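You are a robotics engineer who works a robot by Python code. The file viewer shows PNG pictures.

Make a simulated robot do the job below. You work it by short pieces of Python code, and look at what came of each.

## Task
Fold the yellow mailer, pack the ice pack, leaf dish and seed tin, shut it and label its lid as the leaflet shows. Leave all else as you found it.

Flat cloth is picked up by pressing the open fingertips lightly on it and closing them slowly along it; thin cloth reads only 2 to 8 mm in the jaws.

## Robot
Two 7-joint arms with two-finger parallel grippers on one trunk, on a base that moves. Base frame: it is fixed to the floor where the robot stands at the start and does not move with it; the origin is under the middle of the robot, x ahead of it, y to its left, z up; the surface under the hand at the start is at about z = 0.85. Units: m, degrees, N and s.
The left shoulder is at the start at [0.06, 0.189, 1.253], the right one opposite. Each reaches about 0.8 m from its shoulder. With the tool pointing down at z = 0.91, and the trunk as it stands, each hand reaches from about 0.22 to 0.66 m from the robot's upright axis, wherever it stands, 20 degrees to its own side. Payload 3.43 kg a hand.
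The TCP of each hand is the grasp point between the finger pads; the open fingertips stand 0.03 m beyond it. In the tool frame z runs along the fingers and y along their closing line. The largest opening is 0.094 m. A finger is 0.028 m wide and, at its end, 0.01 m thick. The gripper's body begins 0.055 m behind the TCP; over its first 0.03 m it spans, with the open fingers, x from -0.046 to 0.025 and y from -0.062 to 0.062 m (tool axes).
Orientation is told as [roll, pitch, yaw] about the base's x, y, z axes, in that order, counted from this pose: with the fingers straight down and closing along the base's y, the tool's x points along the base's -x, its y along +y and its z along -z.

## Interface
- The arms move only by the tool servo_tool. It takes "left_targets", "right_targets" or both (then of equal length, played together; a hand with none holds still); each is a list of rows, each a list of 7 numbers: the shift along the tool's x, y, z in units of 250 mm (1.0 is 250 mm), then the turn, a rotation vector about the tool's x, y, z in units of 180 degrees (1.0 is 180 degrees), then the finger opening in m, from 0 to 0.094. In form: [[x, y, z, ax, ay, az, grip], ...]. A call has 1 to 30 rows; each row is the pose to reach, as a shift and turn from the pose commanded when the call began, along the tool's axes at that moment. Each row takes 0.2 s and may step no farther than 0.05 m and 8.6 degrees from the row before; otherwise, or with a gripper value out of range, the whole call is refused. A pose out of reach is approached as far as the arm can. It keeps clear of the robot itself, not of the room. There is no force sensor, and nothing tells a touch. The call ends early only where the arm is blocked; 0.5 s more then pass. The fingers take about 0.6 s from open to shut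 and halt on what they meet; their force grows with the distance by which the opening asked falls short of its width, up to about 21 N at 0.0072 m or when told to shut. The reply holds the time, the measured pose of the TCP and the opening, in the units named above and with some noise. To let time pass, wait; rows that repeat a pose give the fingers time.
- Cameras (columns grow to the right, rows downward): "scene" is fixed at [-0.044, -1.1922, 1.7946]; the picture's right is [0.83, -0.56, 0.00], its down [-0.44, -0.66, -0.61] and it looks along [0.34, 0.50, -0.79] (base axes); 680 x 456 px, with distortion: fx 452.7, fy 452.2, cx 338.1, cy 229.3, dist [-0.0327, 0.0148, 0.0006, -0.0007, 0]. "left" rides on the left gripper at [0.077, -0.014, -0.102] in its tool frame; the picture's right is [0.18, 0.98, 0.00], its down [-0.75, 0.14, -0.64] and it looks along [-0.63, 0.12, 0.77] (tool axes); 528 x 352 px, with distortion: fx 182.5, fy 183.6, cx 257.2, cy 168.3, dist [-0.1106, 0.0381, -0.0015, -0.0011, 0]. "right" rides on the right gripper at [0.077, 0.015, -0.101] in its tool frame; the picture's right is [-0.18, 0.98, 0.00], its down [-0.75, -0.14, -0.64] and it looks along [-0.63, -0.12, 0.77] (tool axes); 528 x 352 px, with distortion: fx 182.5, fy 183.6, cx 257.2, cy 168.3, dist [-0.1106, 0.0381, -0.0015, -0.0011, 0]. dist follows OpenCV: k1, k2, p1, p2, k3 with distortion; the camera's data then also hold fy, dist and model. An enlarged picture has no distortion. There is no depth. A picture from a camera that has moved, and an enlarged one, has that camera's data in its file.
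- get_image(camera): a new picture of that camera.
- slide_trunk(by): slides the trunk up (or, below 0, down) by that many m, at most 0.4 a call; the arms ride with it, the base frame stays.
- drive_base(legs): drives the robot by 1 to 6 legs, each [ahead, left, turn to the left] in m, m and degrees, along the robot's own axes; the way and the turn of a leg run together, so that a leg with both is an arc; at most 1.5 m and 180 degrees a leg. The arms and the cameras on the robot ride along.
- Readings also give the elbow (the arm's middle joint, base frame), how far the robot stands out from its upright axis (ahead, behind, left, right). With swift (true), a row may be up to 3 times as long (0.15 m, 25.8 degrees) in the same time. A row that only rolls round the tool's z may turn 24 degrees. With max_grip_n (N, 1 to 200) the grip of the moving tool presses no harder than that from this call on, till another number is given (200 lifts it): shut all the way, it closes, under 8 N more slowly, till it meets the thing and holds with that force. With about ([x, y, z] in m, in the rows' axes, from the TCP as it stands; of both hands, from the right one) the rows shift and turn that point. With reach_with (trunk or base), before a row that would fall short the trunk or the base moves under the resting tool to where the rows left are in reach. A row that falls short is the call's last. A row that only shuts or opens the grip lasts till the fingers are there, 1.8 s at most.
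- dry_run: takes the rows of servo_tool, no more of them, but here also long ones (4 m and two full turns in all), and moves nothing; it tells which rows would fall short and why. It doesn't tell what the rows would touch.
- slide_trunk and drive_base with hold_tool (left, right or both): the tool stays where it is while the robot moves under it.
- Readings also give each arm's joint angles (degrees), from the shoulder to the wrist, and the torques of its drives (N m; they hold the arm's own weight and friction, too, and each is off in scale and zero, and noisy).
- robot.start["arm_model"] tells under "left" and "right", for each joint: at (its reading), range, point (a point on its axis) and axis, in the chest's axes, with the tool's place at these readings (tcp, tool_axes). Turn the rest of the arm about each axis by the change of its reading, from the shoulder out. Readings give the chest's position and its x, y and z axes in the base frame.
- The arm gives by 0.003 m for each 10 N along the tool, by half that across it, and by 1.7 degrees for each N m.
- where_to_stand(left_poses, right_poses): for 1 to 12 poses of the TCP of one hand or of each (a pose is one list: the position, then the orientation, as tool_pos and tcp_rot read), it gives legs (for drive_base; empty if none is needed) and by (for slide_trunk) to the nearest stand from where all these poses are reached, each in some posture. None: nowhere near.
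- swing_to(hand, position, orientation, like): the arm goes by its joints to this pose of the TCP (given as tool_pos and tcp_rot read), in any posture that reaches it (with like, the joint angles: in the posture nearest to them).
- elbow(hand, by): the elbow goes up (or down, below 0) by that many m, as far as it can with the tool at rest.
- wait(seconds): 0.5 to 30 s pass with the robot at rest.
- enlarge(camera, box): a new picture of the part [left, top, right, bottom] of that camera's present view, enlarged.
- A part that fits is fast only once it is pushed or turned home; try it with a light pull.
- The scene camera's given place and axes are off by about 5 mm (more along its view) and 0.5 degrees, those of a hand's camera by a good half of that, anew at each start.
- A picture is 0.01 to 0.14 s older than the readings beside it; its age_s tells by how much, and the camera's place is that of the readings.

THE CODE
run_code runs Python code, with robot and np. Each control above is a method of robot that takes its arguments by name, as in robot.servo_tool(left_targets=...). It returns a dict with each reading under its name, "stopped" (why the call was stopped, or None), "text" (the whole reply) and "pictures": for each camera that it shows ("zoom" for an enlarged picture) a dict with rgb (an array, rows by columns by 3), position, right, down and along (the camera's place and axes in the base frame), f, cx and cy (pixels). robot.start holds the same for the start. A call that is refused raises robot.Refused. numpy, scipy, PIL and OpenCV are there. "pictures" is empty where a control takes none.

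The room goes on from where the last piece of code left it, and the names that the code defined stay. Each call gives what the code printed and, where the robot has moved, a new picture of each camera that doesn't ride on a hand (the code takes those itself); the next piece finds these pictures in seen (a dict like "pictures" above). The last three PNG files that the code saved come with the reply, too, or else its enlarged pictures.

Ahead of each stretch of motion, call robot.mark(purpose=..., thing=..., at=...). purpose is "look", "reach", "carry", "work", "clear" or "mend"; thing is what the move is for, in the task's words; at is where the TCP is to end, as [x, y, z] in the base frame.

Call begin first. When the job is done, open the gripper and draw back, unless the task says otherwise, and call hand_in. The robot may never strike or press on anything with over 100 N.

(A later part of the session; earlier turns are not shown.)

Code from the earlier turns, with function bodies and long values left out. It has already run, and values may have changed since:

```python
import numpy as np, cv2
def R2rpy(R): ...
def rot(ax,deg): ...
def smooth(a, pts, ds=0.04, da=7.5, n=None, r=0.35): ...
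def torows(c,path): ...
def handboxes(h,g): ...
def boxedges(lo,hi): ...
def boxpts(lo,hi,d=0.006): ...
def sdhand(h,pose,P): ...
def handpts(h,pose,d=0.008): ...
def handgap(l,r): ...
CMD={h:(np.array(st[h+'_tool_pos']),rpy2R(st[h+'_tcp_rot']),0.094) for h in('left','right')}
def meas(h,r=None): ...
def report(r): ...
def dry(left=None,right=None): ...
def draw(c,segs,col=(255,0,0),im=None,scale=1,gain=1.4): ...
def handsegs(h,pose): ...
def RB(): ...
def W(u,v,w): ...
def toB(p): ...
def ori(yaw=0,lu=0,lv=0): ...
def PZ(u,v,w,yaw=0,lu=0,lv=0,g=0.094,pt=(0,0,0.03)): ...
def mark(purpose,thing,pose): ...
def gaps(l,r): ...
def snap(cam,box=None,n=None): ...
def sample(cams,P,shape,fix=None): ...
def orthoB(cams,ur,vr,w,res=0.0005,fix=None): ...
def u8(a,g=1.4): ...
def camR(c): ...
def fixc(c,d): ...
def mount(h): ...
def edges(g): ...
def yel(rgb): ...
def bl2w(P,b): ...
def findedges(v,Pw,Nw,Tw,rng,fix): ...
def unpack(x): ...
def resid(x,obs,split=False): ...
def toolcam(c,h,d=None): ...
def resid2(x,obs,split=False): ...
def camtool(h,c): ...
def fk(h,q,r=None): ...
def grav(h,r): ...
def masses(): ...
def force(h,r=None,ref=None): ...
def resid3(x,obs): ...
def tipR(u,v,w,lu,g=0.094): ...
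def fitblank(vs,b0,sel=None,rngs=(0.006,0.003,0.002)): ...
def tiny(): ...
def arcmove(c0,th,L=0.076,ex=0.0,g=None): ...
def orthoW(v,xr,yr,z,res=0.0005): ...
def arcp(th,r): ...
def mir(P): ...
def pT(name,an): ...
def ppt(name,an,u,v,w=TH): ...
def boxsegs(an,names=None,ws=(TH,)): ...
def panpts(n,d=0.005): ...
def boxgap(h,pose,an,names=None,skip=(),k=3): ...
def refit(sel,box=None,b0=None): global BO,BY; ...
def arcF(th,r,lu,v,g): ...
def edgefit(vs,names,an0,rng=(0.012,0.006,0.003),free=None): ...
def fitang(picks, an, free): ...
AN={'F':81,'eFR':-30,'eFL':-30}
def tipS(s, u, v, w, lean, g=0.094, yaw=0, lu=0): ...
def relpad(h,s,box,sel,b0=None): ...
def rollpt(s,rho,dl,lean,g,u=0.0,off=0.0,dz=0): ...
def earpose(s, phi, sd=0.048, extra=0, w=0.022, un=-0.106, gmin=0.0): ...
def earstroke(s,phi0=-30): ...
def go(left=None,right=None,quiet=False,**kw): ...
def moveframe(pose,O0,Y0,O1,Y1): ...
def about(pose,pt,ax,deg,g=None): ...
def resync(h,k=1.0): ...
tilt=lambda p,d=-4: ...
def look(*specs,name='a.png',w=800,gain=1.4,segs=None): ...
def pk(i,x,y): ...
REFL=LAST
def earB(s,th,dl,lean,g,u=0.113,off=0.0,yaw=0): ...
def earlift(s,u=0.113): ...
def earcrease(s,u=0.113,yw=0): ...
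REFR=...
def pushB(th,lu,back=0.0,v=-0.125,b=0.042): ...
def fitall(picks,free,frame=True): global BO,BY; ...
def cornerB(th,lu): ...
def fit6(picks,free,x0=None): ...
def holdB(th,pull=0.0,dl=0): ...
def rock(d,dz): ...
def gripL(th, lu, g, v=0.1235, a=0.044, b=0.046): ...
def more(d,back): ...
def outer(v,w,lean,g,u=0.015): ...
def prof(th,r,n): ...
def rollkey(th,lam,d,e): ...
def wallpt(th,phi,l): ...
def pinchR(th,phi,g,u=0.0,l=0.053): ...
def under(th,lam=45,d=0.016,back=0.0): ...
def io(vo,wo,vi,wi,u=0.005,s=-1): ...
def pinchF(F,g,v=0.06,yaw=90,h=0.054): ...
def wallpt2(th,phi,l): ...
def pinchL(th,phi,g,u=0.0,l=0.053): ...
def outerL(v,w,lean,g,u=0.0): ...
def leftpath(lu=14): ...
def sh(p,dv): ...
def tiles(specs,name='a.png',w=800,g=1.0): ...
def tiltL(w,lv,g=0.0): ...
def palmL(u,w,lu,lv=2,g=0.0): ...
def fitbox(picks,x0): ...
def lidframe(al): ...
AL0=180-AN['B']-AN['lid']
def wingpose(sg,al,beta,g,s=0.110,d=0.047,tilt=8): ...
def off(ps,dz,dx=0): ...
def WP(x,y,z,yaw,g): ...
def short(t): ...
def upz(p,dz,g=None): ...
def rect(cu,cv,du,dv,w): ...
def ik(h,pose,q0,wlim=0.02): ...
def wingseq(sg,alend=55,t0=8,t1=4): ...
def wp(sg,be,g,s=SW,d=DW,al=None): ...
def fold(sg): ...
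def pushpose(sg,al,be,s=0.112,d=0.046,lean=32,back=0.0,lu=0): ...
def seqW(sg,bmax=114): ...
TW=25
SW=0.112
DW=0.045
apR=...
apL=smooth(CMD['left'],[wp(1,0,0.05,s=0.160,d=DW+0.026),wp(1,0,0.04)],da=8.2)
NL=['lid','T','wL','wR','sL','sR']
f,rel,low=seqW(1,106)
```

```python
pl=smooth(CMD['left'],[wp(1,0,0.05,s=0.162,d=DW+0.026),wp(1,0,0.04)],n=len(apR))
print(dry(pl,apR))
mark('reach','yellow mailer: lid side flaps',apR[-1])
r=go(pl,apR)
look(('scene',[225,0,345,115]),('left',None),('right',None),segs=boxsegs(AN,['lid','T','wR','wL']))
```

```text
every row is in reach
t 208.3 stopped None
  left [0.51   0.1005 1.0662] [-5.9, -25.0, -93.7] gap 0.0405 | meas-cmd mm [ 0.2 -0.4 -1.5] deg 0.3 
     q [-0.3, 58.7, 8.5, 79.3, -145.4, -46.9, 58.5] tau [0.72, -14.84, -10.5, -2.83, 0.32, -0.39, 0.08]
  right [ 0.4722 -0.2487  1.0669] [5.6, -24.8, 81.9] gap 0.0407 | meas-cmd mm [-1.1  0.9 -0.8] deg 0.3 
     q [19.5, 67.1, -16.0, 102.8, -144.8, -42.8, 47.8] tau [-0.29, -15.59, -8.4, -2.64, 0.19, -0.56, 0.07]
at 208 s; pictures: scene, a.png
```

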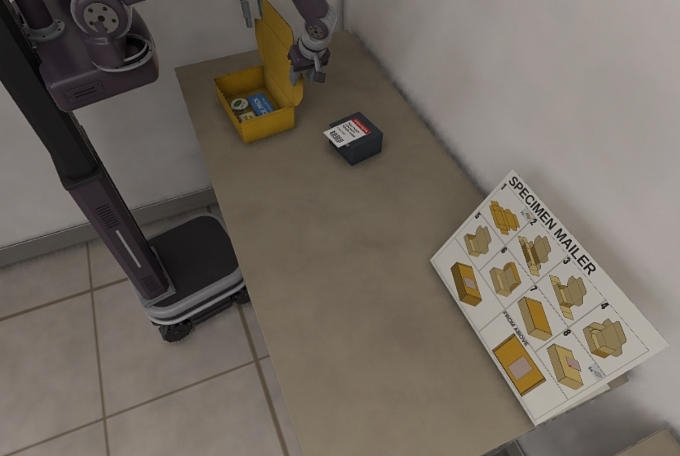

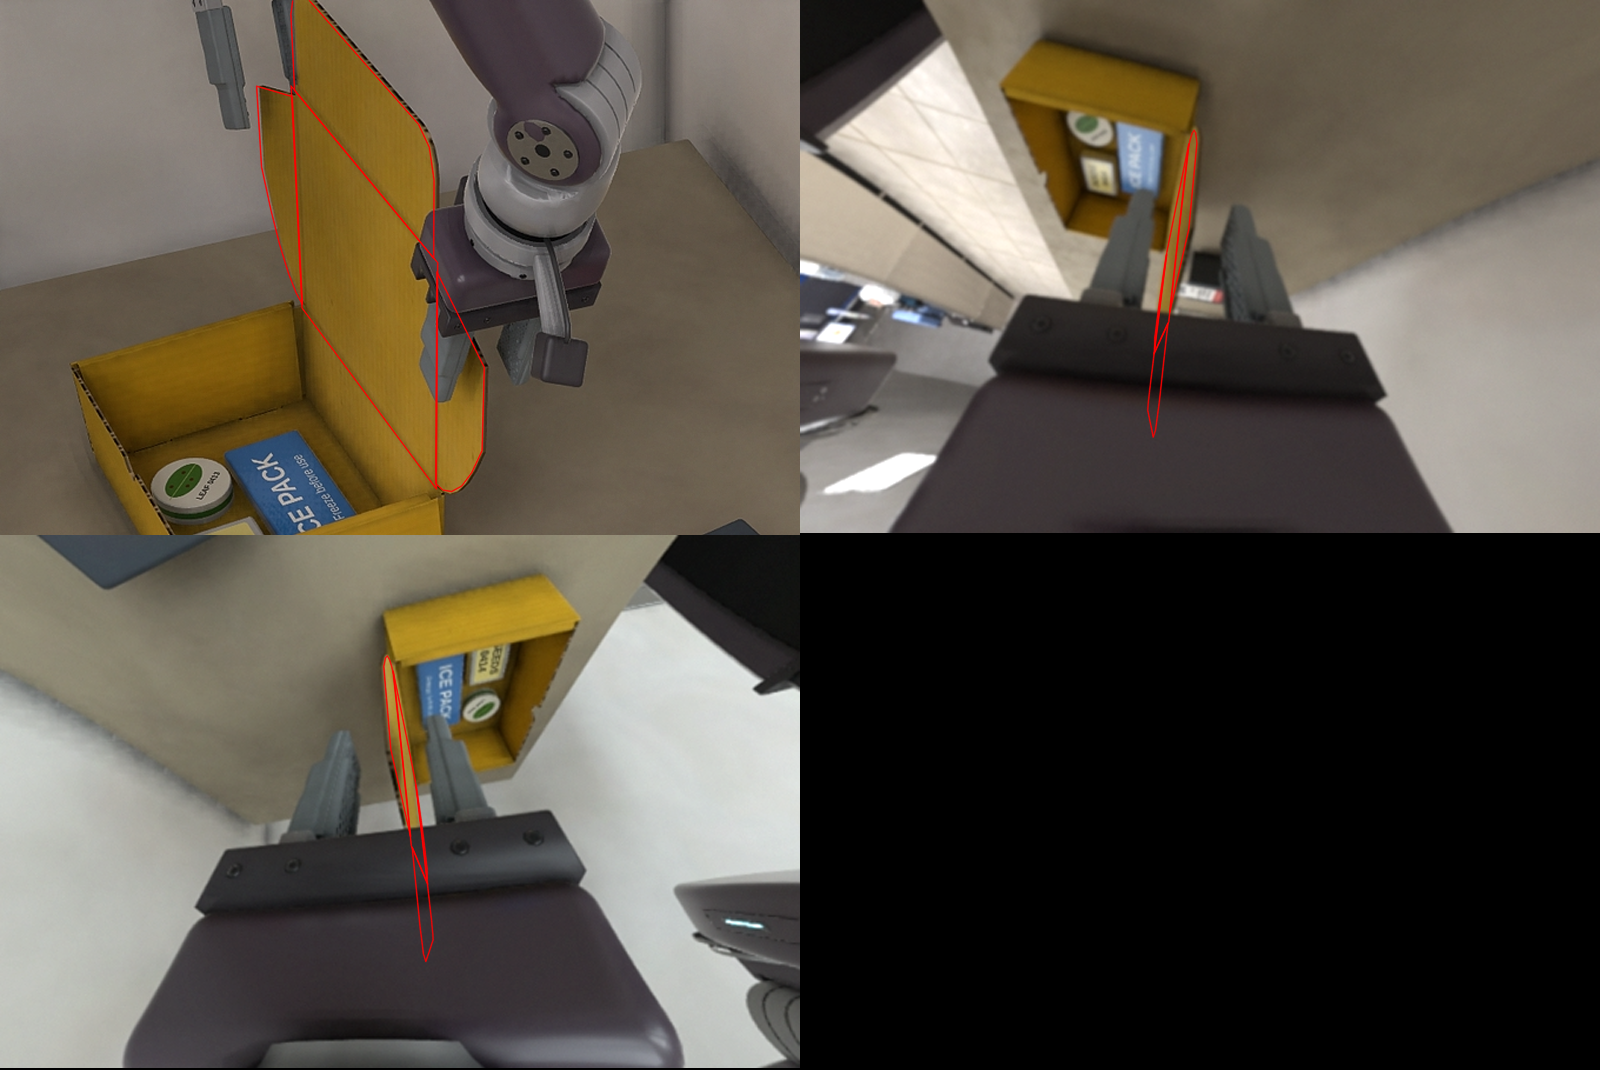

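```python
def seqW(sg,bmax=104):
    f=[wp(sg,0,0)]+[wp(sg,b,0) for b in np.linspace(0,bmax,14)[1:]]
    rel=smooth(f[-1],[wp(sg,96,0.032,s=SW+0.022,d=DW+0.012),PZ(0.034,sg*0.142,0.243,lu=10,lv=-sg*12,g=0.03),PZ(0.048,sg*0.188,0.228,lu=2,lv=-sg*28,g=0.0),pushpose(sg,AL0,50,back=0.02)],da=8.2)
    low=[pushpose(sg,al,be) for al,be in [(AL0,62),(AL0-1,76),(AL0-3,88),(AL0-8,95),(77,96),(66,96),(54,95),(45,94)]]
    return f,rel,low
fL,relL,lowL=seqW(1); fR,relR,lowR=seqW(-1)
t=dry(fL+relL,fR+relR); print(len(fL+relL),t)
if t.startswith('every'):
    mark('work','yellow mailer: lid side flaps',fR[-1])
    r=go(fL,fR)
    print(force('right',ref=REFR),force('left',ref=REFL))
    AN.update(wL=104,wR=104)
look(('scene',[205,0,345,145]),('left',None),('right',None),segs=boxsegs(AN,['base','F','lid','T','wR','wL']))
```

```text
22 every row is in reach
t 211.8 stopped None
  left [0.4426 0.0304 1.0736] [1.6, -19.9, 7.7] gap 0.0019 | meas-cmd mm [ 0.  -0.5  0.4] deg 0.3 
     q [-29.0, 14.4, 67.2, 71.2, -48.3, 17.6, 82.2] tau [0.46, -11.28, -10.49, -3.45, -0.16, -0.36, 0.22]
  right [ 0.4207 -0.1679  1.0735] [-1.2, -20.1, -19.1] gap 0.0019 | meas-cmd mm [-1.2 -0.7  0.3] deg 0.5 
     q [-9.5, 45.8, 2.8, 130.0, 34.0, -19.2, -5.3] tau [0.46, -9.88, -6.28, -1.93, 0.01, -0.11, 0.11]
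[-3.5 -0.3  8.5] [-4.1  0.7  4.3]
at 212 s; pictures: scene, a.png
```

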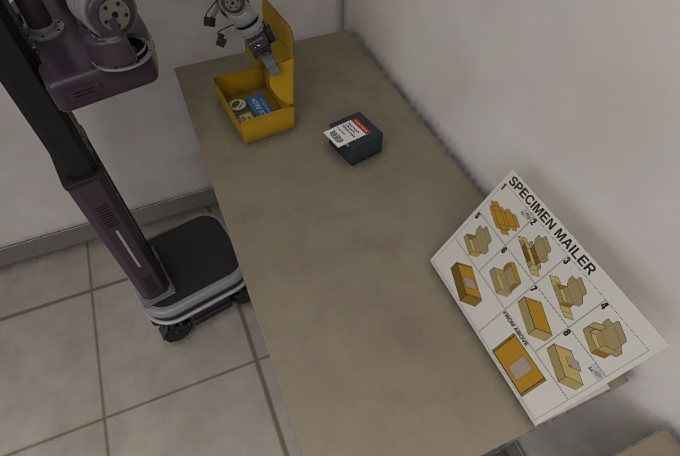

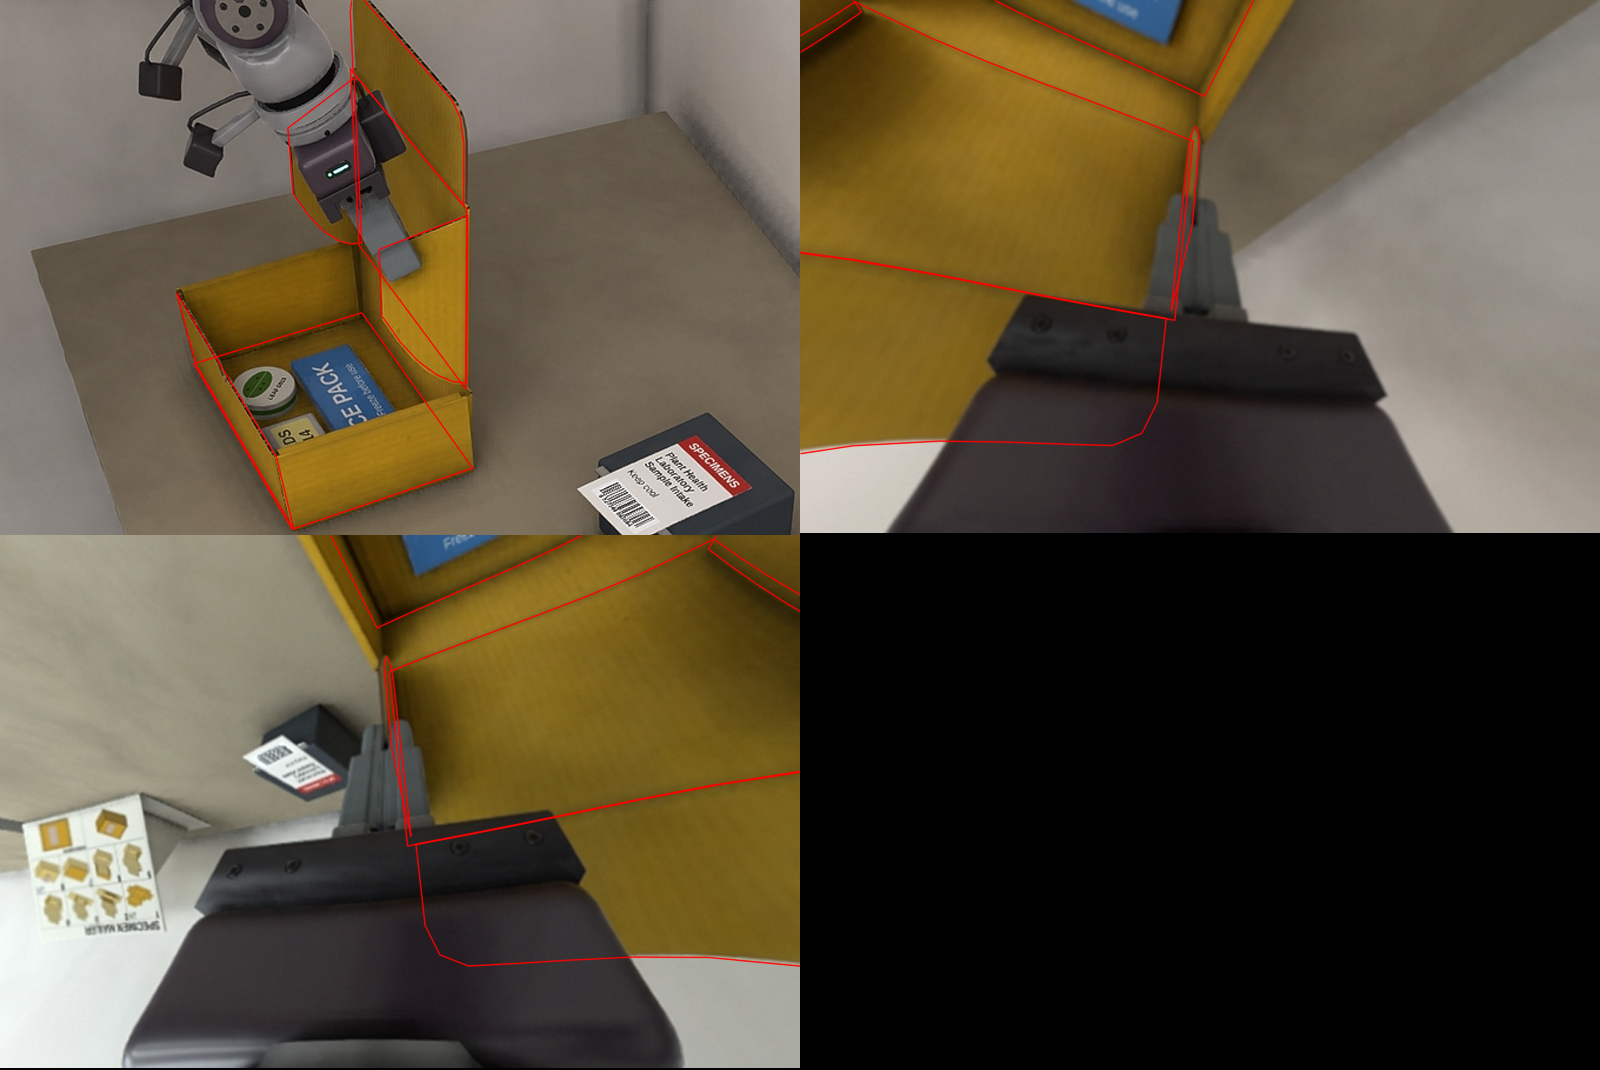

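```python
def fork(sg,al,be,t,g=0.008,s=SW,d=DW):
    p=wingpose(sg,al,be,g,s=s,d=d,tilt=t)
    H,es,en=lidframe(al); b=np.radians(be); no=RB()@(np.array([0,sg,0.])*np.sin(b)-en*np.cos(b))
    return (p[0]-no*(g-0.003)/2,p[1],g)
def forkseq(sg,alend,tend,n=7):
    out=[]
    for k in np.linspace(0,1,n+1)[1:]:
        out.append((AL0+(alend-AL0)*k,104-9*min(1,k*2.5),25+(tend-25)*k))
    return out
for alend,tend in ((48,8),(50,6),(53,5)):
    S=forkseq(1,alend,tend)
    a_=[fork(1,*q) for q in S]; b_=[fork(-1,*q) for q in S]
    A=dict(AN); A['wL']=A['wR']=95; A['lid']=180-AN['B']-alend
    print(alend,tend,dry(a_,b_),boxgap('left',a_[-1],A,['T','lid','sL','F'],k=2),gaps(a_,b_))
```

```text
48 8 left hand would fall short: row 5, 6, 7 (row 5: joint 3, 7 at its end (1 is at the shoulder); short by 0.01 m and 3.0 degrees; another posture of the arm reaches the last pose; with reach_with the robot looks for a place from which the rows are in reach)
right hand would fall short: row 7 (row 7: the arm would meet the robot's body; short by 0.014 m and 4.0 degrees; the last pose is in reach with the trunk moved by 0.05 m; with reach_with the robot looks for a place from which the rows are in reach) [(7.2, 'T', 'motor'), (28.1, 'lid', 'f-t')] (np.float64(0.0707), 'j6', 0)
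50 6 left hand would fall short: row 6, 7 (row 6: joint 3, 7 at its end (1 is at the shoulder); short by 0.017 m and 4.0 degrees; another posture of the arm reaches the last pose; with reach_with the robot looks for a place from which the rows are in reach) [(4.1, 'T', 'motor'), (28.1, 'lid', 'f-t')] (np.float64(0.0712), 'j6', 0)
53 5 left hand would fall short: row 6, 7 (row 6: joint 3, 7 at its end (1 is at the shoulder); short by 0.008 m and 2.0 degrees; another posture of the arm reaches the last pose; with reach_with the robot looks for a place from which the rows are in reach) [(2.7, 'T', 'motor'), (28.1, 'lid', 'f-t')] (np.float64(0.0714), 'j6', 0)
at 212 s; pictures: scene
```

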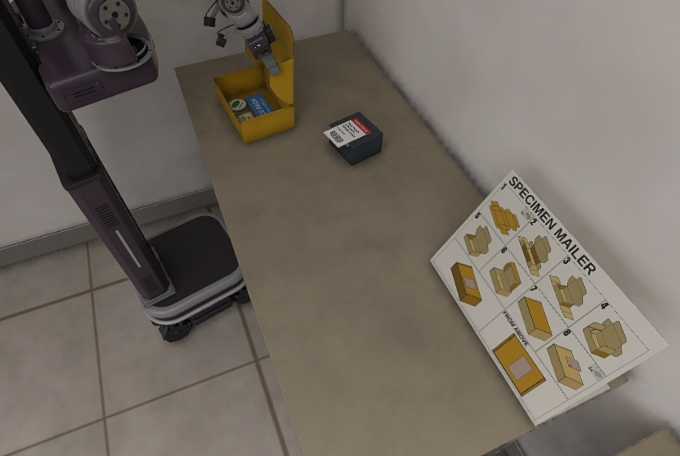

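```python
def fork2(sg,al,be,t,psi,g,s=SW,d=DW):
    # outer pad bears on the flap; psi turns the hand back about the fingers, so that the pad's edge nearer the lid bears
    p=wingpose(sg,al,be,g,s=s,d=d,tilt=t)
    H,es,en=lidframe(al); b=np.radians(be); no=RB()@(np.array([0,sg,0.])*np.sin(b)-en*np.cos(b))
    R=p[1]@rot('z',sg*psi); yo=np.sign(R[:,1]@no)
    low=min((R@np.array([x,yo*g/2,0]))@no for x in (-0.014,0.014))
    return (p[0]+no*(0.0015-low),R,g)
for alend,tend,psi in ((50,6,15),(50,6,25),(48,6,25),(52,6,20)):
    S=forkseq(1,alend,tend); ks=np.linspace(0,1,8)[1:]
    a_=[fork2(1,*q,psi*k,0.009+0.014*k,d=DW+0.006*k) for q,k in zip(S,ks)]; b_=[fork2(-1,*q,0,0.009,d=DW+0.004*k) for q,k in zip(S,ks)]
    A=dict(AN); A['wL']=A['wR']=95; A['lid']=180-AN['B']-alend
    print(alend,tend,psi,dry(a_,b_),boxgap('left',a_[-1],A,['T','lid','sL','F','wL'],k=3),boxgap('right',b_[-1],A,['T','lid','sR','F','wR'],k=3),R2rpy(a_[-1][1]).round())
```

```text
50 6 15 right hand would fall short: row 7 (row 7: the arm would meet the robot's body; short by 0.006 m and 1.0 degrees; the last pose is in reach with the trunk moved by 0.05 m; with reach_with the robot looks for a place from which the rows are in reach) [(0.1, 'wL', 'f+b'), (9.5, 'T', 'motor'), (32.2, 'lid', 'f+t')] [(0.0, 'wR', 'f-t'), (7.9, 'T', 'motor'), (32.0, 'lid', 'f+t')] [ 11. -45. -20.]
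50 6 25 right hand would fall short: row 7 (row 7: the arm would meet the robot's body; short by 0.006 m and 1.0 degrees; the last pose is in reach with the trunk moved by 0.05 m; with reach_with the robot looks for a place from which the rows are in reach) [(0.1, 'wL', 'f+t'), (7.0, 'T', 'motor'), (29.5, 'lid', 'f+t')] [(0.0, 'wR', 'f-t'), (7.9, 'T', 'motor'), (32.0, 'lid', 'f+t')] [ 20. -42. -34.]
48 6 25 right hand would fall short: row 7 (row 7: the arm would meet the robot's body; short by 0.014 m and 3.0 degrees; the last pose is in reach with the trunk moved by 0.05 m; with reach_with the robot looks for a place from which the rows are in reach) [(0.1, 'wL', 'f+t'), (7.0, 'T', 'motor'), (29.5, 'lid', 'f+t')] [(0.0, 'wR', 'f-t'), (7.9, 'T', 'motor'), (32.0, 'lid', 'f+t')] [ 21. -44. -34.]
52 6 20 every row is in reach [(0.0, 'wL', 'f+t'), (8.3, 'T', 'motor'), (30.8, 'lid', 'f+t')] [(-0.0, 'wR', 'f-t'), (7.9, 'T', 'motor'), (32.0, 'lid', 'f+t')] [ 15. -42. -26.]
at 212 s; pictures: scene
```

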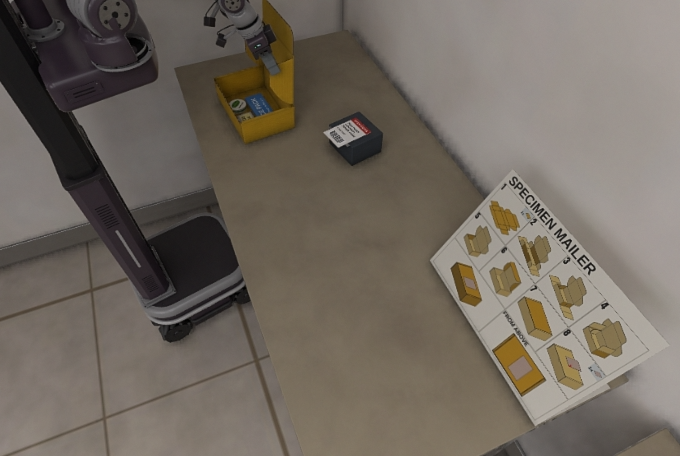

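```python
t=dry(relL+lowL,relR+lowR); print(t)
for p in relL:
    A=dict(AN); A['wL']=A['wR']=50; print('rel',toB(p[0]+p[1][:,2]*0.03).round(3),round(p[2],3),boxgap('left',p,A,NL,k=2))
if t.startswith('every'):
    mark('reach','yellow mailer: lid side flaps',relR[-1])
    r=go(relL,relR)
    AN.update(wL=50,wR=50)
look(('scene',[205,0,345,145]),('left',None),('right',None),segs=boxsegs(AN,['base','F','lid','T','wR','wL']))
```

```text
every row is in reach
rel [0.048 0.105 0.204] 0.014 [(18.2, 'wL', 'f+t'), (34.5, 'lid', 'f-t')]
rel [0.042 0.115 0.221] 0.031 [(12.5, 'wL', 'f+t'), (42.6, 'lid', 'f-t')]
rel [0.038 0.129 0.233] 0.031 [(20.1, 'wL', 'f+t'), (49.1, 'T', 'f-t')]
rel [0.036 0.145 0.239] 0.027 [(26.7, 'wL', 'f+t'), (52.9, 'lid', 'f-t')]
rel [0.041 0.164 0.236] 0.016 [(26.2, 'wL', 'f+t'), (56.8, 'lid', 'f-t')]
rel [0.048 0.181 0.227] 0.003 [(24.7, 'wL', 'f-t'), (67.4, 'lid', 'f-t')]
rel [0.067 0.175 0.2  ] 0.0 [(9.0, 'wL', 'f-t'), (54.0, 'lid', 'f-t')]
rel [0.077 0.169 0.186] 0.0 [(11.4, 'wL', 'f-t'), (45.4, 'lid', 'f-t')]
t 214.7 stopped None
  left [0.4872 0.1111 1.0607] [-32.2, 0.4, -6.1] gap 0.0 | meas-cmd mm [ 0.3 -0.9 -1. ] deg 0.5 
     q [4.2, 35.8, 58.6, 49.2, 42.1, 51.4, -41.5] tau [0.75, -12.8, -10.75, -3.34, 0.46, 0.48, 0.07]
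  right [ 0.4461 -0.2566  1.0599] [31.9, -0.3, -5.7] gap 0.0002 | meas-cmd mm [-2.4 -0.8 -1.8] deg 0.4 
     q [25.1, 66.0, -13.0, 108.5, -130.8, -41.3, 116.3] tau [-0.04, -14.89, -8.01, -2.3, 0.16, -0.78, 0.06]
at 215 s; pictures: scene, a.png
```

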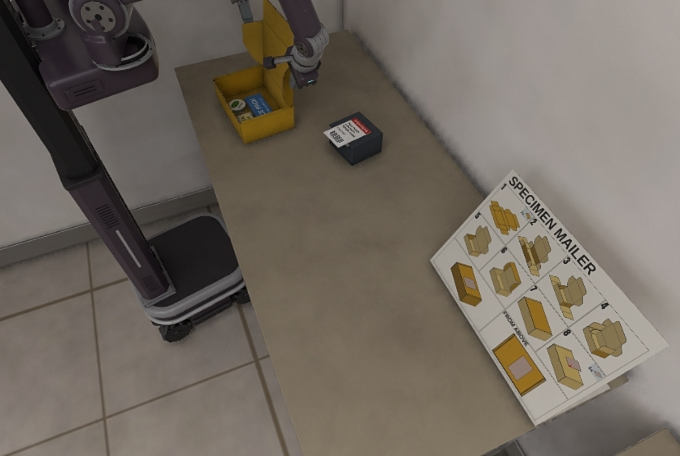

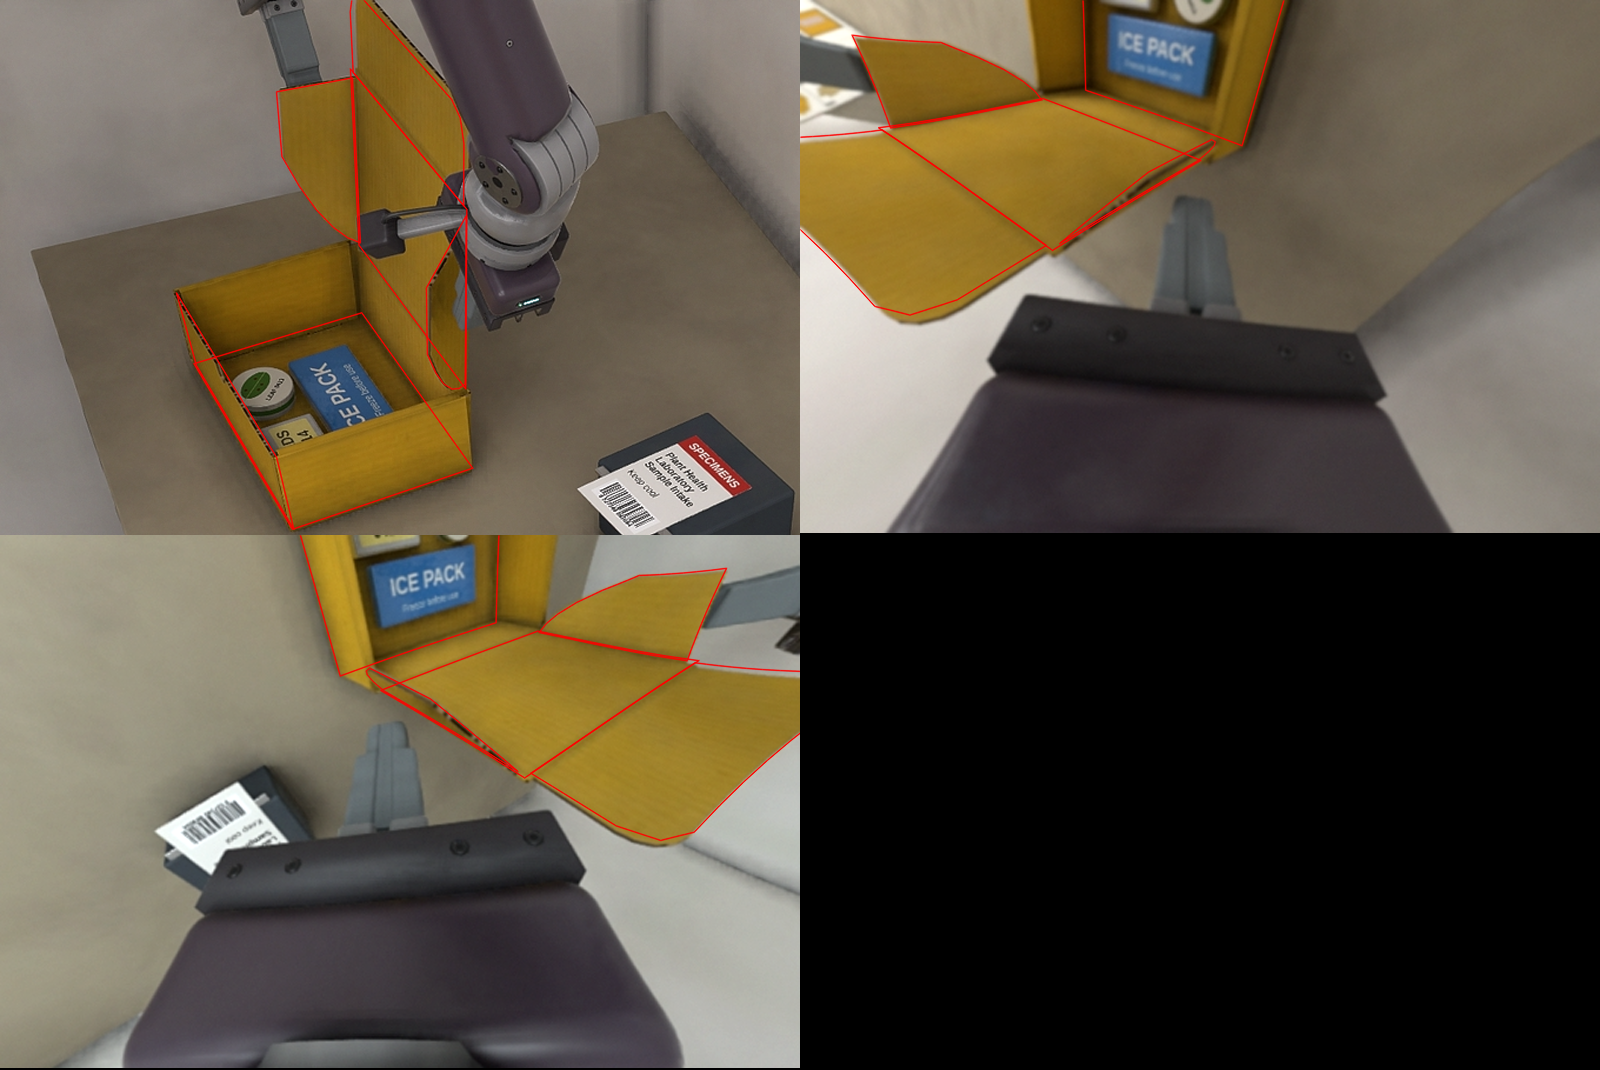

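```python
mark('work','yellow mailer: lid',lowR[-1])
r=go(lowL[:5],lowR[:5])
AN.update(wL=97,wR=97,lid=180-AN['B']-77)
look(('scene',[205,0,345,145]),('scene',[270,85,310,115]),('left',None),('right',None),segs=boxsegs(AN,['base','F','lid','T','wR','wL']))
```

```text
t 216.1 stopped None
  left [0.4231 0.0693 1.0479] [-32.1, 0.1, -5.9] gap 0.0 | meas-cmd mm [-0.   0.2  0.9] deg 0.1 
     q [-1.6, 24.0, 70.7, 58.6, 51.9, 42.3, -48.3] tau [-0.86, -10.16, -9.5, -2.53, 0.44, 0.67, 0.12]
  right [ 0.394  -0.2005  1.0476] [31.8, -0.5, -5.8] gap 0.0002 | meas-cmd mm [-1.   0.1  0.6] deg 0.6 
     q [20.3, 61.3, -6.6, 121.5, -109.4, -32.9, 95.8] tau [-0.36, -11.64, -5.96, -0.96, -0.24, -1.09, 0.12]
at 216 s; pictures: scene, a.png
```

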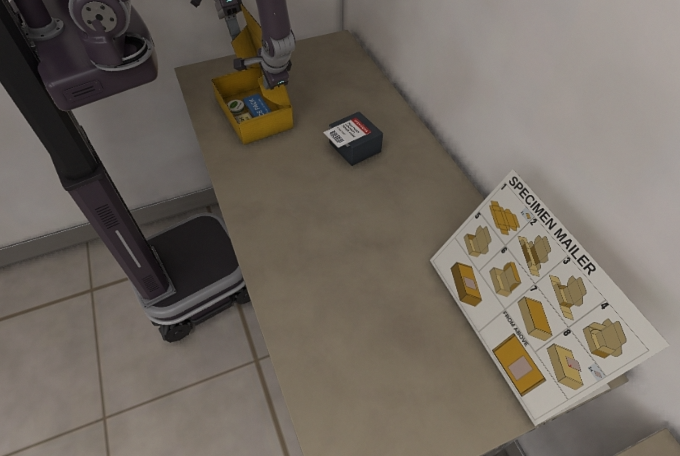

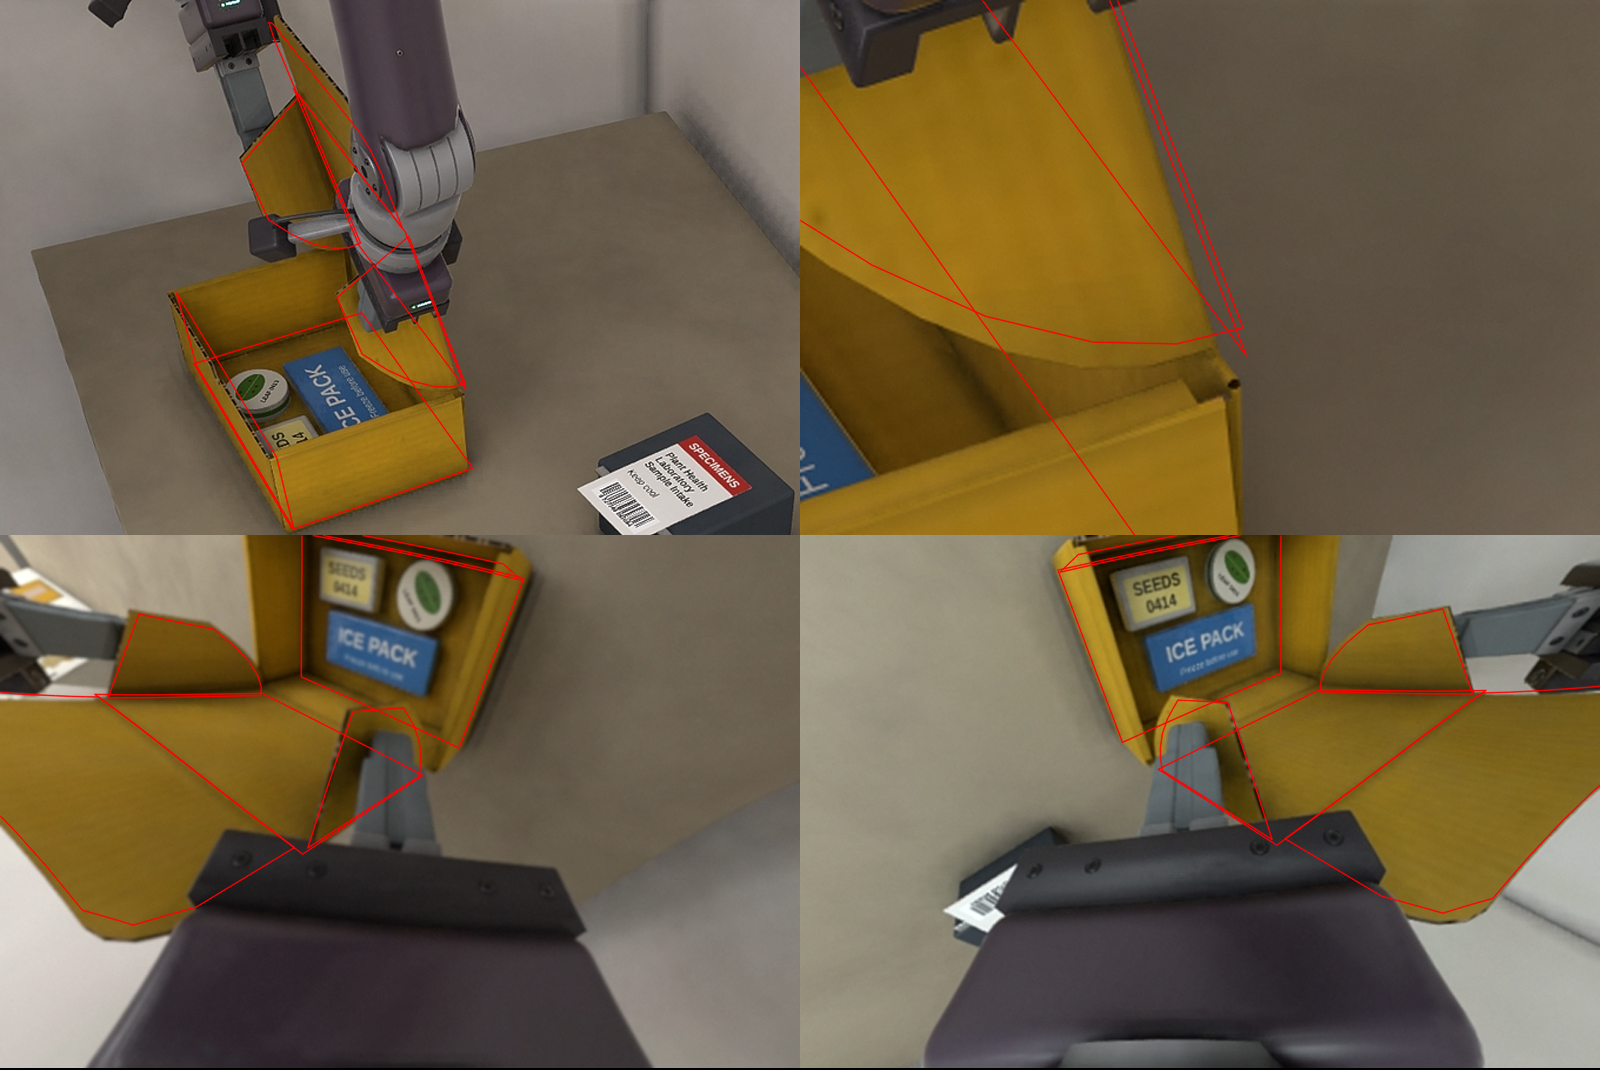

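```python
P=[pk(0,285,529)+('base',(-0.0828,-0.1256,0.001)),pk(0,466,468)+('base',(0.0828,-0.1256,0.001)),pk(0,168,295)+('oL',(-0.0825,0.2028,0.0015)),pk(1,1233,383)+('B',(0.158,-0.1235,0.0015)),
   pk(1,1225,397)+('oR',(0.0825,-0.2028,0.0015)),pk(2,131,609)+('wR',(0.287,-0.182,0.003)),pk(3,1449,606)+('wL',(0.287,0.182,0.003)),pk(2,514,538)+('oL',(-0.0825,0.2028,0.0015)),pk(3,1150,765)+('B',(0.158,-0.1235,0.0015)),pk(2,430,771)+('B',(0.158,0.1235,0.0015))]
fitall(P[:7]+P[8:],['B','lid','wL','wR'])
al=180-AN['B']-AN['lid']; H,es,en=lidframe(al)
for h,sg in (('left',1),('right',-1)):
    m=meas(h); c=toB(m[0]+m[1]@np.array([0,-sg*0.010,0.03])); print(h,'al',al,'s',((c-H)@es).round(4),'n',((c-H)@en).round(4),'v',c[1].round(4))
```

```text
frame [ 0.3861 -0.0624  0.8503] -5.85 {'B': 88.4, 'lid': 11.7, 'wL': 101.8, 'wR': 98.4} res mm [ 0.4  3.8  1.4  2.8 -0.2 -3.5 -1.9  1.5 -1.7 -2.  -0.3  0.4 -0.4 -0.4
 -0.7  1.   3.7  2. ]
left al 79.89999999999999 s 0.1087 n 0.0424 v 0.1104
right al 79.89999999999999 s 0.1085 n 0.0437 v -0.1123
at 216 s; pictures: none, as the robot has not moved
```

```python
K=[(72,96,0.1065),(62,95,0.104),(52,94,0.102),(44,93,0.101)]
a_=[pushpose(1,al,be,s=s,d=0.044) for al,be,s in K]; b_=[pushpose(-1,al,be,s=s,d=0.044) for al,be,s in K]
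print(dry(a_,b_))
r=go(a_,b_)
AN.update(wL=95,wR=95,lid=180-AN['B']-45)
look(('scene',[205,20,345,145]),('scene',[255,80,315,125]),('left',None),('right',None),segs=boxsegs(AN,['base','F','lid','T','wR','wL']))
```

```text
every row is in reach
t 217.4 stopped None
  left [0.3809 0.0761 0.9866] [-32.1, 0.2, -6.1] gap 0.0 | meas-cmd mm [-0.3 -0.8 -0.3] deg 0.3 
     q [-0.7, 28.4, 79.2, 54.8, 60.1, 37.6, -60.3] tau [0.49, -9.93, -8.83, -2.09, 0.16, 0.51, 0.16]
  right [ 0.3529 -0.1969  0.986 ] [32.1, -0.2, -5.7] gap 0.0002 | meas-cmd mm [-0.2  0.9 -0.9] deg 0.3 
     q [22.6, 68.4, 0.6, 119.7, -92.1, -30.7, 72.7] tau [-0.37, -13.1, -5.99, 0.12, -0.11, -0.73, 0.1]
at 217 s; pictures: scene, a.png
```

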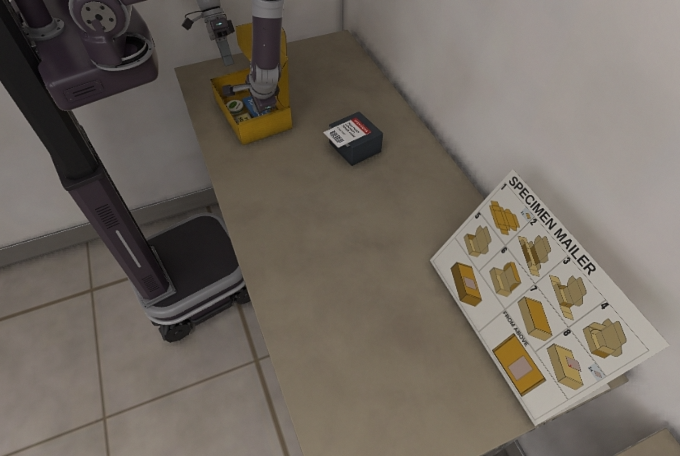

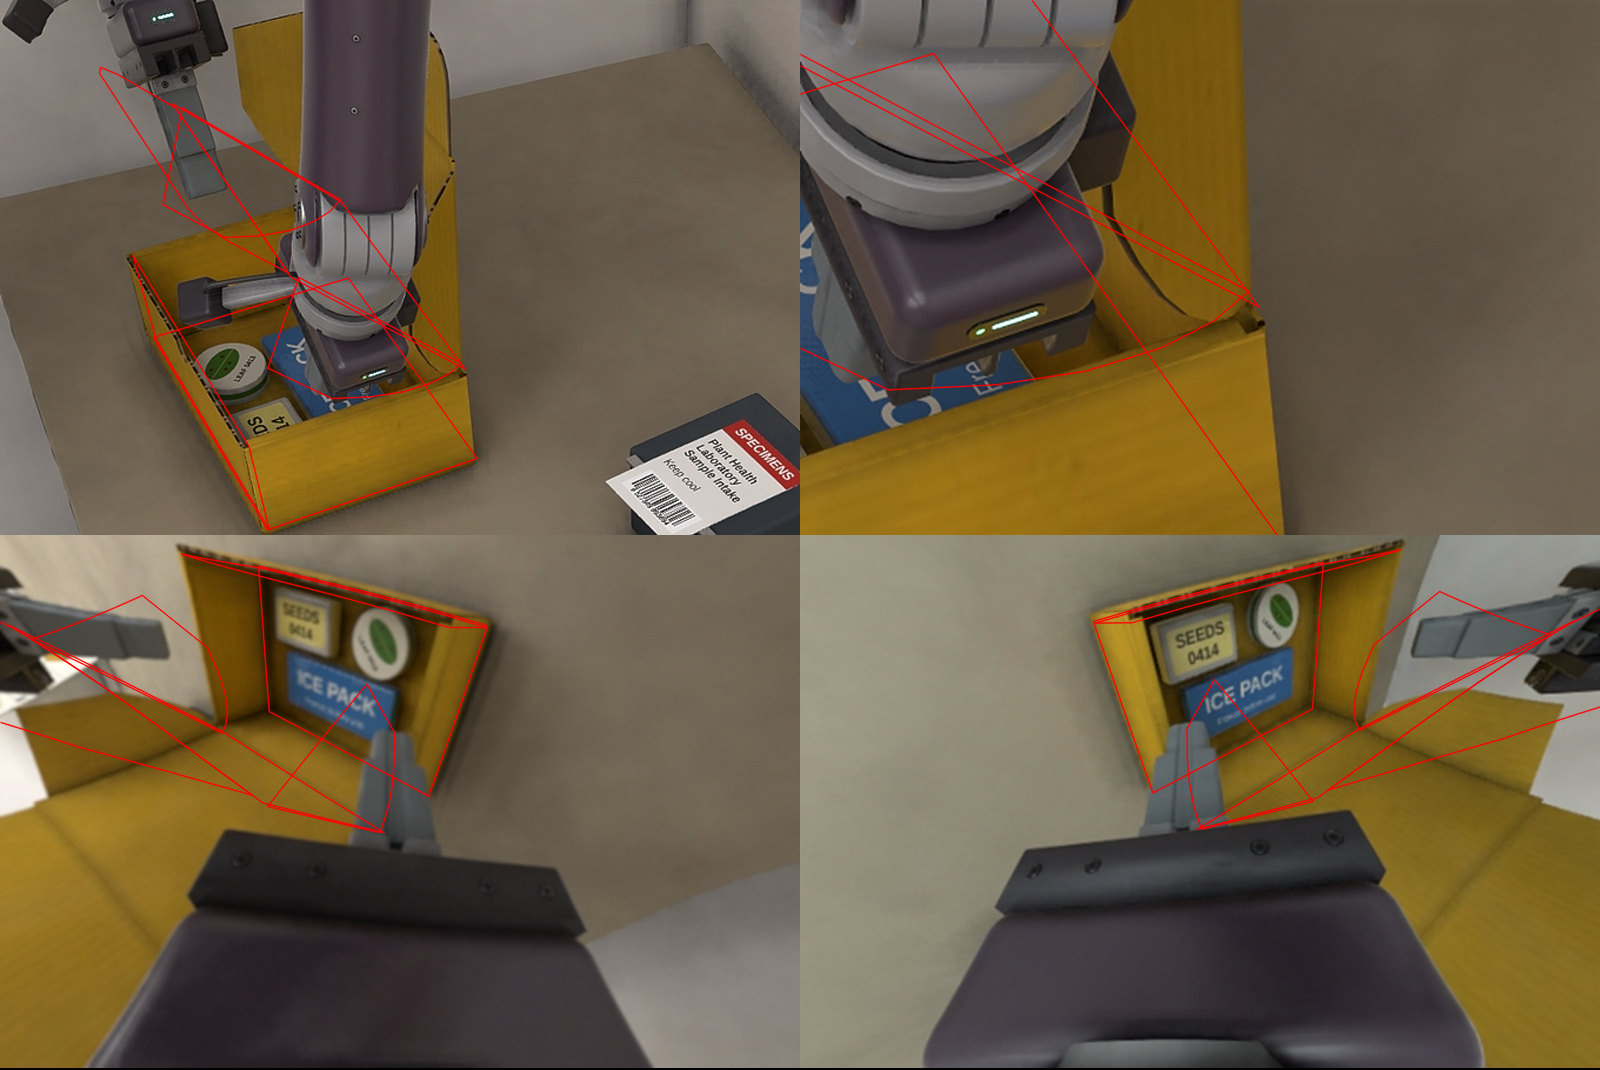

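```python
AN.update(wL=52,wR=52,lid=3,B=87)
look(('scene',[205,0,345,145]),('scene',[270,20,320,120]),('left',None),('right',None),segs=boxsegs(AN,['base','F','B','lid','T','wR','wL']))
```

```text
at 217 s; pictures: a.png
```

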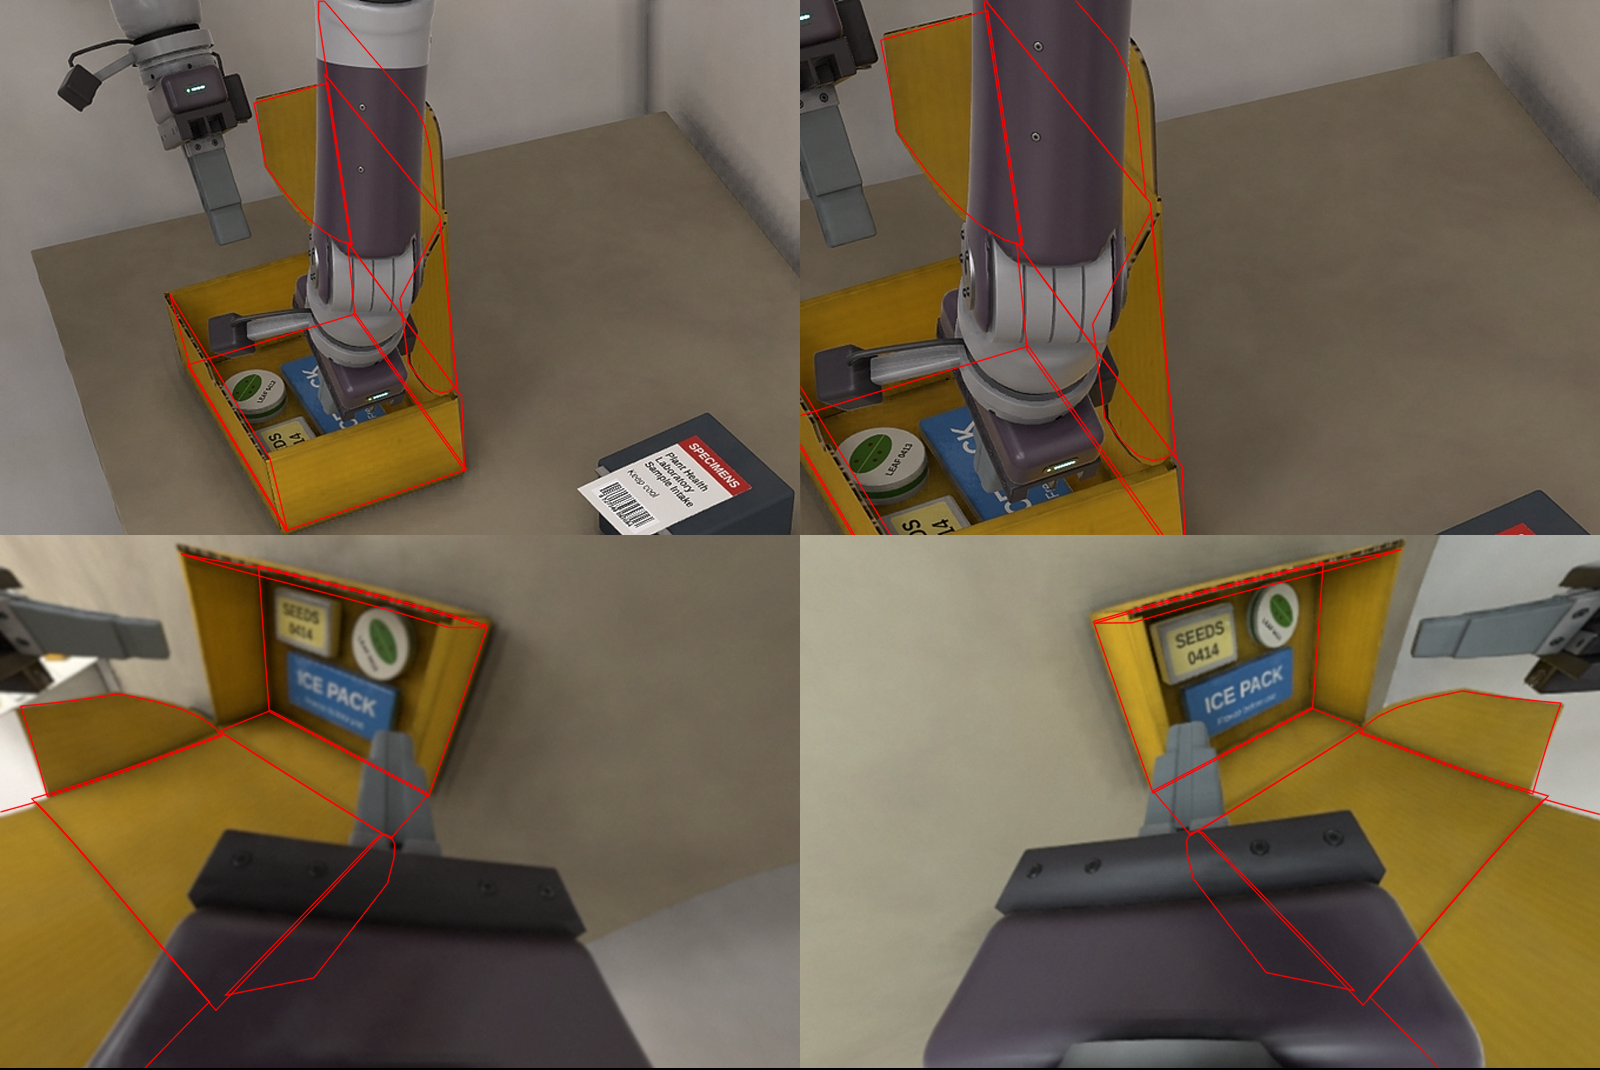

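```python
AN.update(lid=2.4,B=87,F=86.5,T=0)
AL1=180-AN['B']-AN['lid']
def tpose(be,g,t=45,v=-0.087,d=0.034,out=0.0,al=None):
    H,es,en=lidframe(AL1 if al is None else al); b=np.radians(be); ed=es*np.cos(b)+en*np.sin(b); ei=np.array([0,1.,0]); t=np.radians(t)
    z=ei*np.cos(t)-ed*np.sin(t); x=ed*np.cos(t)+ei*np.sin(t); R=RB()@np.c_[x,np.cross(z,x),z]
    return (W(*(H+es*0.1587+ei*v+ed*d-z*out))-R[:,2]*0.03,R,g)
def capR(sg,yaw=45,lv=38,lu=3): return ori(0,lu,-sg*lv)@rot('z',-sg*yaw)
def cap(sg,al,be,sb,d=0.047,R=None,back=0.0,gap=0.0):
    R=capR(sg) if R is None else R; Rb=RB().T@R
    H,es,en=lidframe(al); ev=np.array([0,sg,0.]); b=np.radians(be); ed=ev*np.cos(b)+en*np.sin(b); no=ev*np.sin(b)-en*np.cos(b)
    yo=np.sign(Rb[:,1]@ev); c=lambda y,n: min((Rb@np.array([x,0,0.03]) for x in (-0.013,0.013)),key=lambda q:q@n)
    cf=c(yo,no); cb=c(-yo,-en); Hw=H+ev*0.1145; y=Rb[:,1]*yo/2
    M=np.array([np.r_[no,no@y],np.r_[ed,ed@y],np.r_[en,-en@y],np.r_[es,-es@y]])
    rhs=np.array([no@(Hw-cf)+0.0015+back,ed@(Hw-cf)+d,en@(H-cb)-0.0015-gap,es@(H-cb)+sb])
    x=np.linalg.solve(M,rhs); cap.info=dict(sf=round((x[:3]+y*x[3]+cf-H)@es,3),vb=round((x[:3]-y*x[3]+cb)[1],3),g=round(x[3],3))
    return (W(*x[:3]),R,float(x[3]))
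print((RB().T@capR(1)).round(2))
KC=[(AL1,52,0.138,0.02,0.012),(AL1,60,0.138,0,0.009),(AL1,78,0.138,0,0.005),(AL1-1,93,0.137,0,0),(82,96,0.131,0,0),(72,96,0.124,0,0),(61,95,0.117,0,0),(50,94,0.111,0,0),(41,93,0.106,0,0)]
for al,be,sb,bk,gp in KC:
    p=cap(1,al,be,sb,back=bk,gap=gp,d=0.045); A=dict(AN); A.update(wL=be,wR=be,T=50,lid=180-AN['B']-al)
    print(al,be,cap.info,p[0].round(3),boxgap('left',p,A,['lid','T','wL','sL','oL'],k=4))
```

```text
[[-0.73 -0.68  0.04]
 [-0.56  0.56 -0.62]
 [ 0.4  -0.47 -0.79]]
90.6 52 {'sf': np.float64(0.113), 'vb': np.float64(0.13), 'g': np.float64(0.053)} [0.494 0.098 1.072] [(17.8, 'lid', 'f-t'), (18.1, 'wL', 'f-t'), (28.1, 'T', 'f-t'), (109.2, 'sL', 'f+t')]
90.6 60 {'sf': np.float64(0.104), 'vb': np.float64(0.098), 'g': np.float64(0.072)} [0.482 0.073 1.068] [(0.1, 'wL', 'f+t'), (7.0, 'lid', 'f-b'), (8.5, 'T', 'f-t'), (91.9, 'sL', 'f+t')]
90.6 78 {'sf': np.float64(0.103), 'vb': np.float64(0.084), 'g': np.float64(0.074)} [0.476 0.06  1.067] [(0.5, 'wL', 'f+t'), (3.0, 'lid', 'f-b'), (3.5, 'T', 'f-b'), (86.9, 'sL', 'f+t')]
89.6 93 {'sf': np.float64(0.105), 'vb': np.float64(0.076), 'g': np.float64(0.068)} [0.47  0.05  1.068] [(-0.9, 'lid', 'f-b'), (-0.3, 'T', 'f-b'), (1.5, 'wL', 'f+t'), (86.8, 'sL', 'f+t')]
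82 96 {'sf': np.float64(0.108), 'vb': np.float64(0.076), 'g': np.float64(0.063)} [0.454 0.051 1.062] [(0.2, 'lid', 'f-t'), (0.3, 'wL', 'f+t'), (2.5, 'T', 'f-b'), (82.0, 'sL', 'f+t')]
72 96 {'sf': np.float64(0.11), 'vb': np.float64(0.079), 'g': np.float64(0.058)} [0.436 0.054 1.051] [(0.2, 'lid', 'f-t'), (1.3, 'wL', 'f+t'), (9.1, 'T', 'f-b'), (72.5, 'sL', 'f+t')]
61 95 {'sf': np.float64(0.112), 'vb': np.float64(0.081), 'g': np.float64(0.056)} [0.418 0.057 1.036] [(0.1, 'wL', 'f+t'), (1.8, 'lid', 'f-t'), (18.6, 'T', 'f-b'), (58.3, 'sL', 'f+t')]
50 94 {'sf': np.float64(0.115), 'vb': np.float64(0.082), 'g': np.float64(0.056)} [0.403 0.059 1.019] [(1.2, 'wL', 'f+t'), (1.6, 'lid', 'f-t'), (29.1, 'T', 'f-b'), (41.7, 'sL', 'f+t')]
41 93 {'sf': np.float64(0.118), 'vb': np.float64(0.081), 'g': np.float64(0.058)} [0.394 0.061 1.004] [(-0.1, 'wL', 'f+t'), (1.5, 'lid', 'f-t'), (26.5, 'sL', 'f+t'), (27.4, 'oL', 'f+t')]
at 217 s; pictures: none, as the robot has not moved
```

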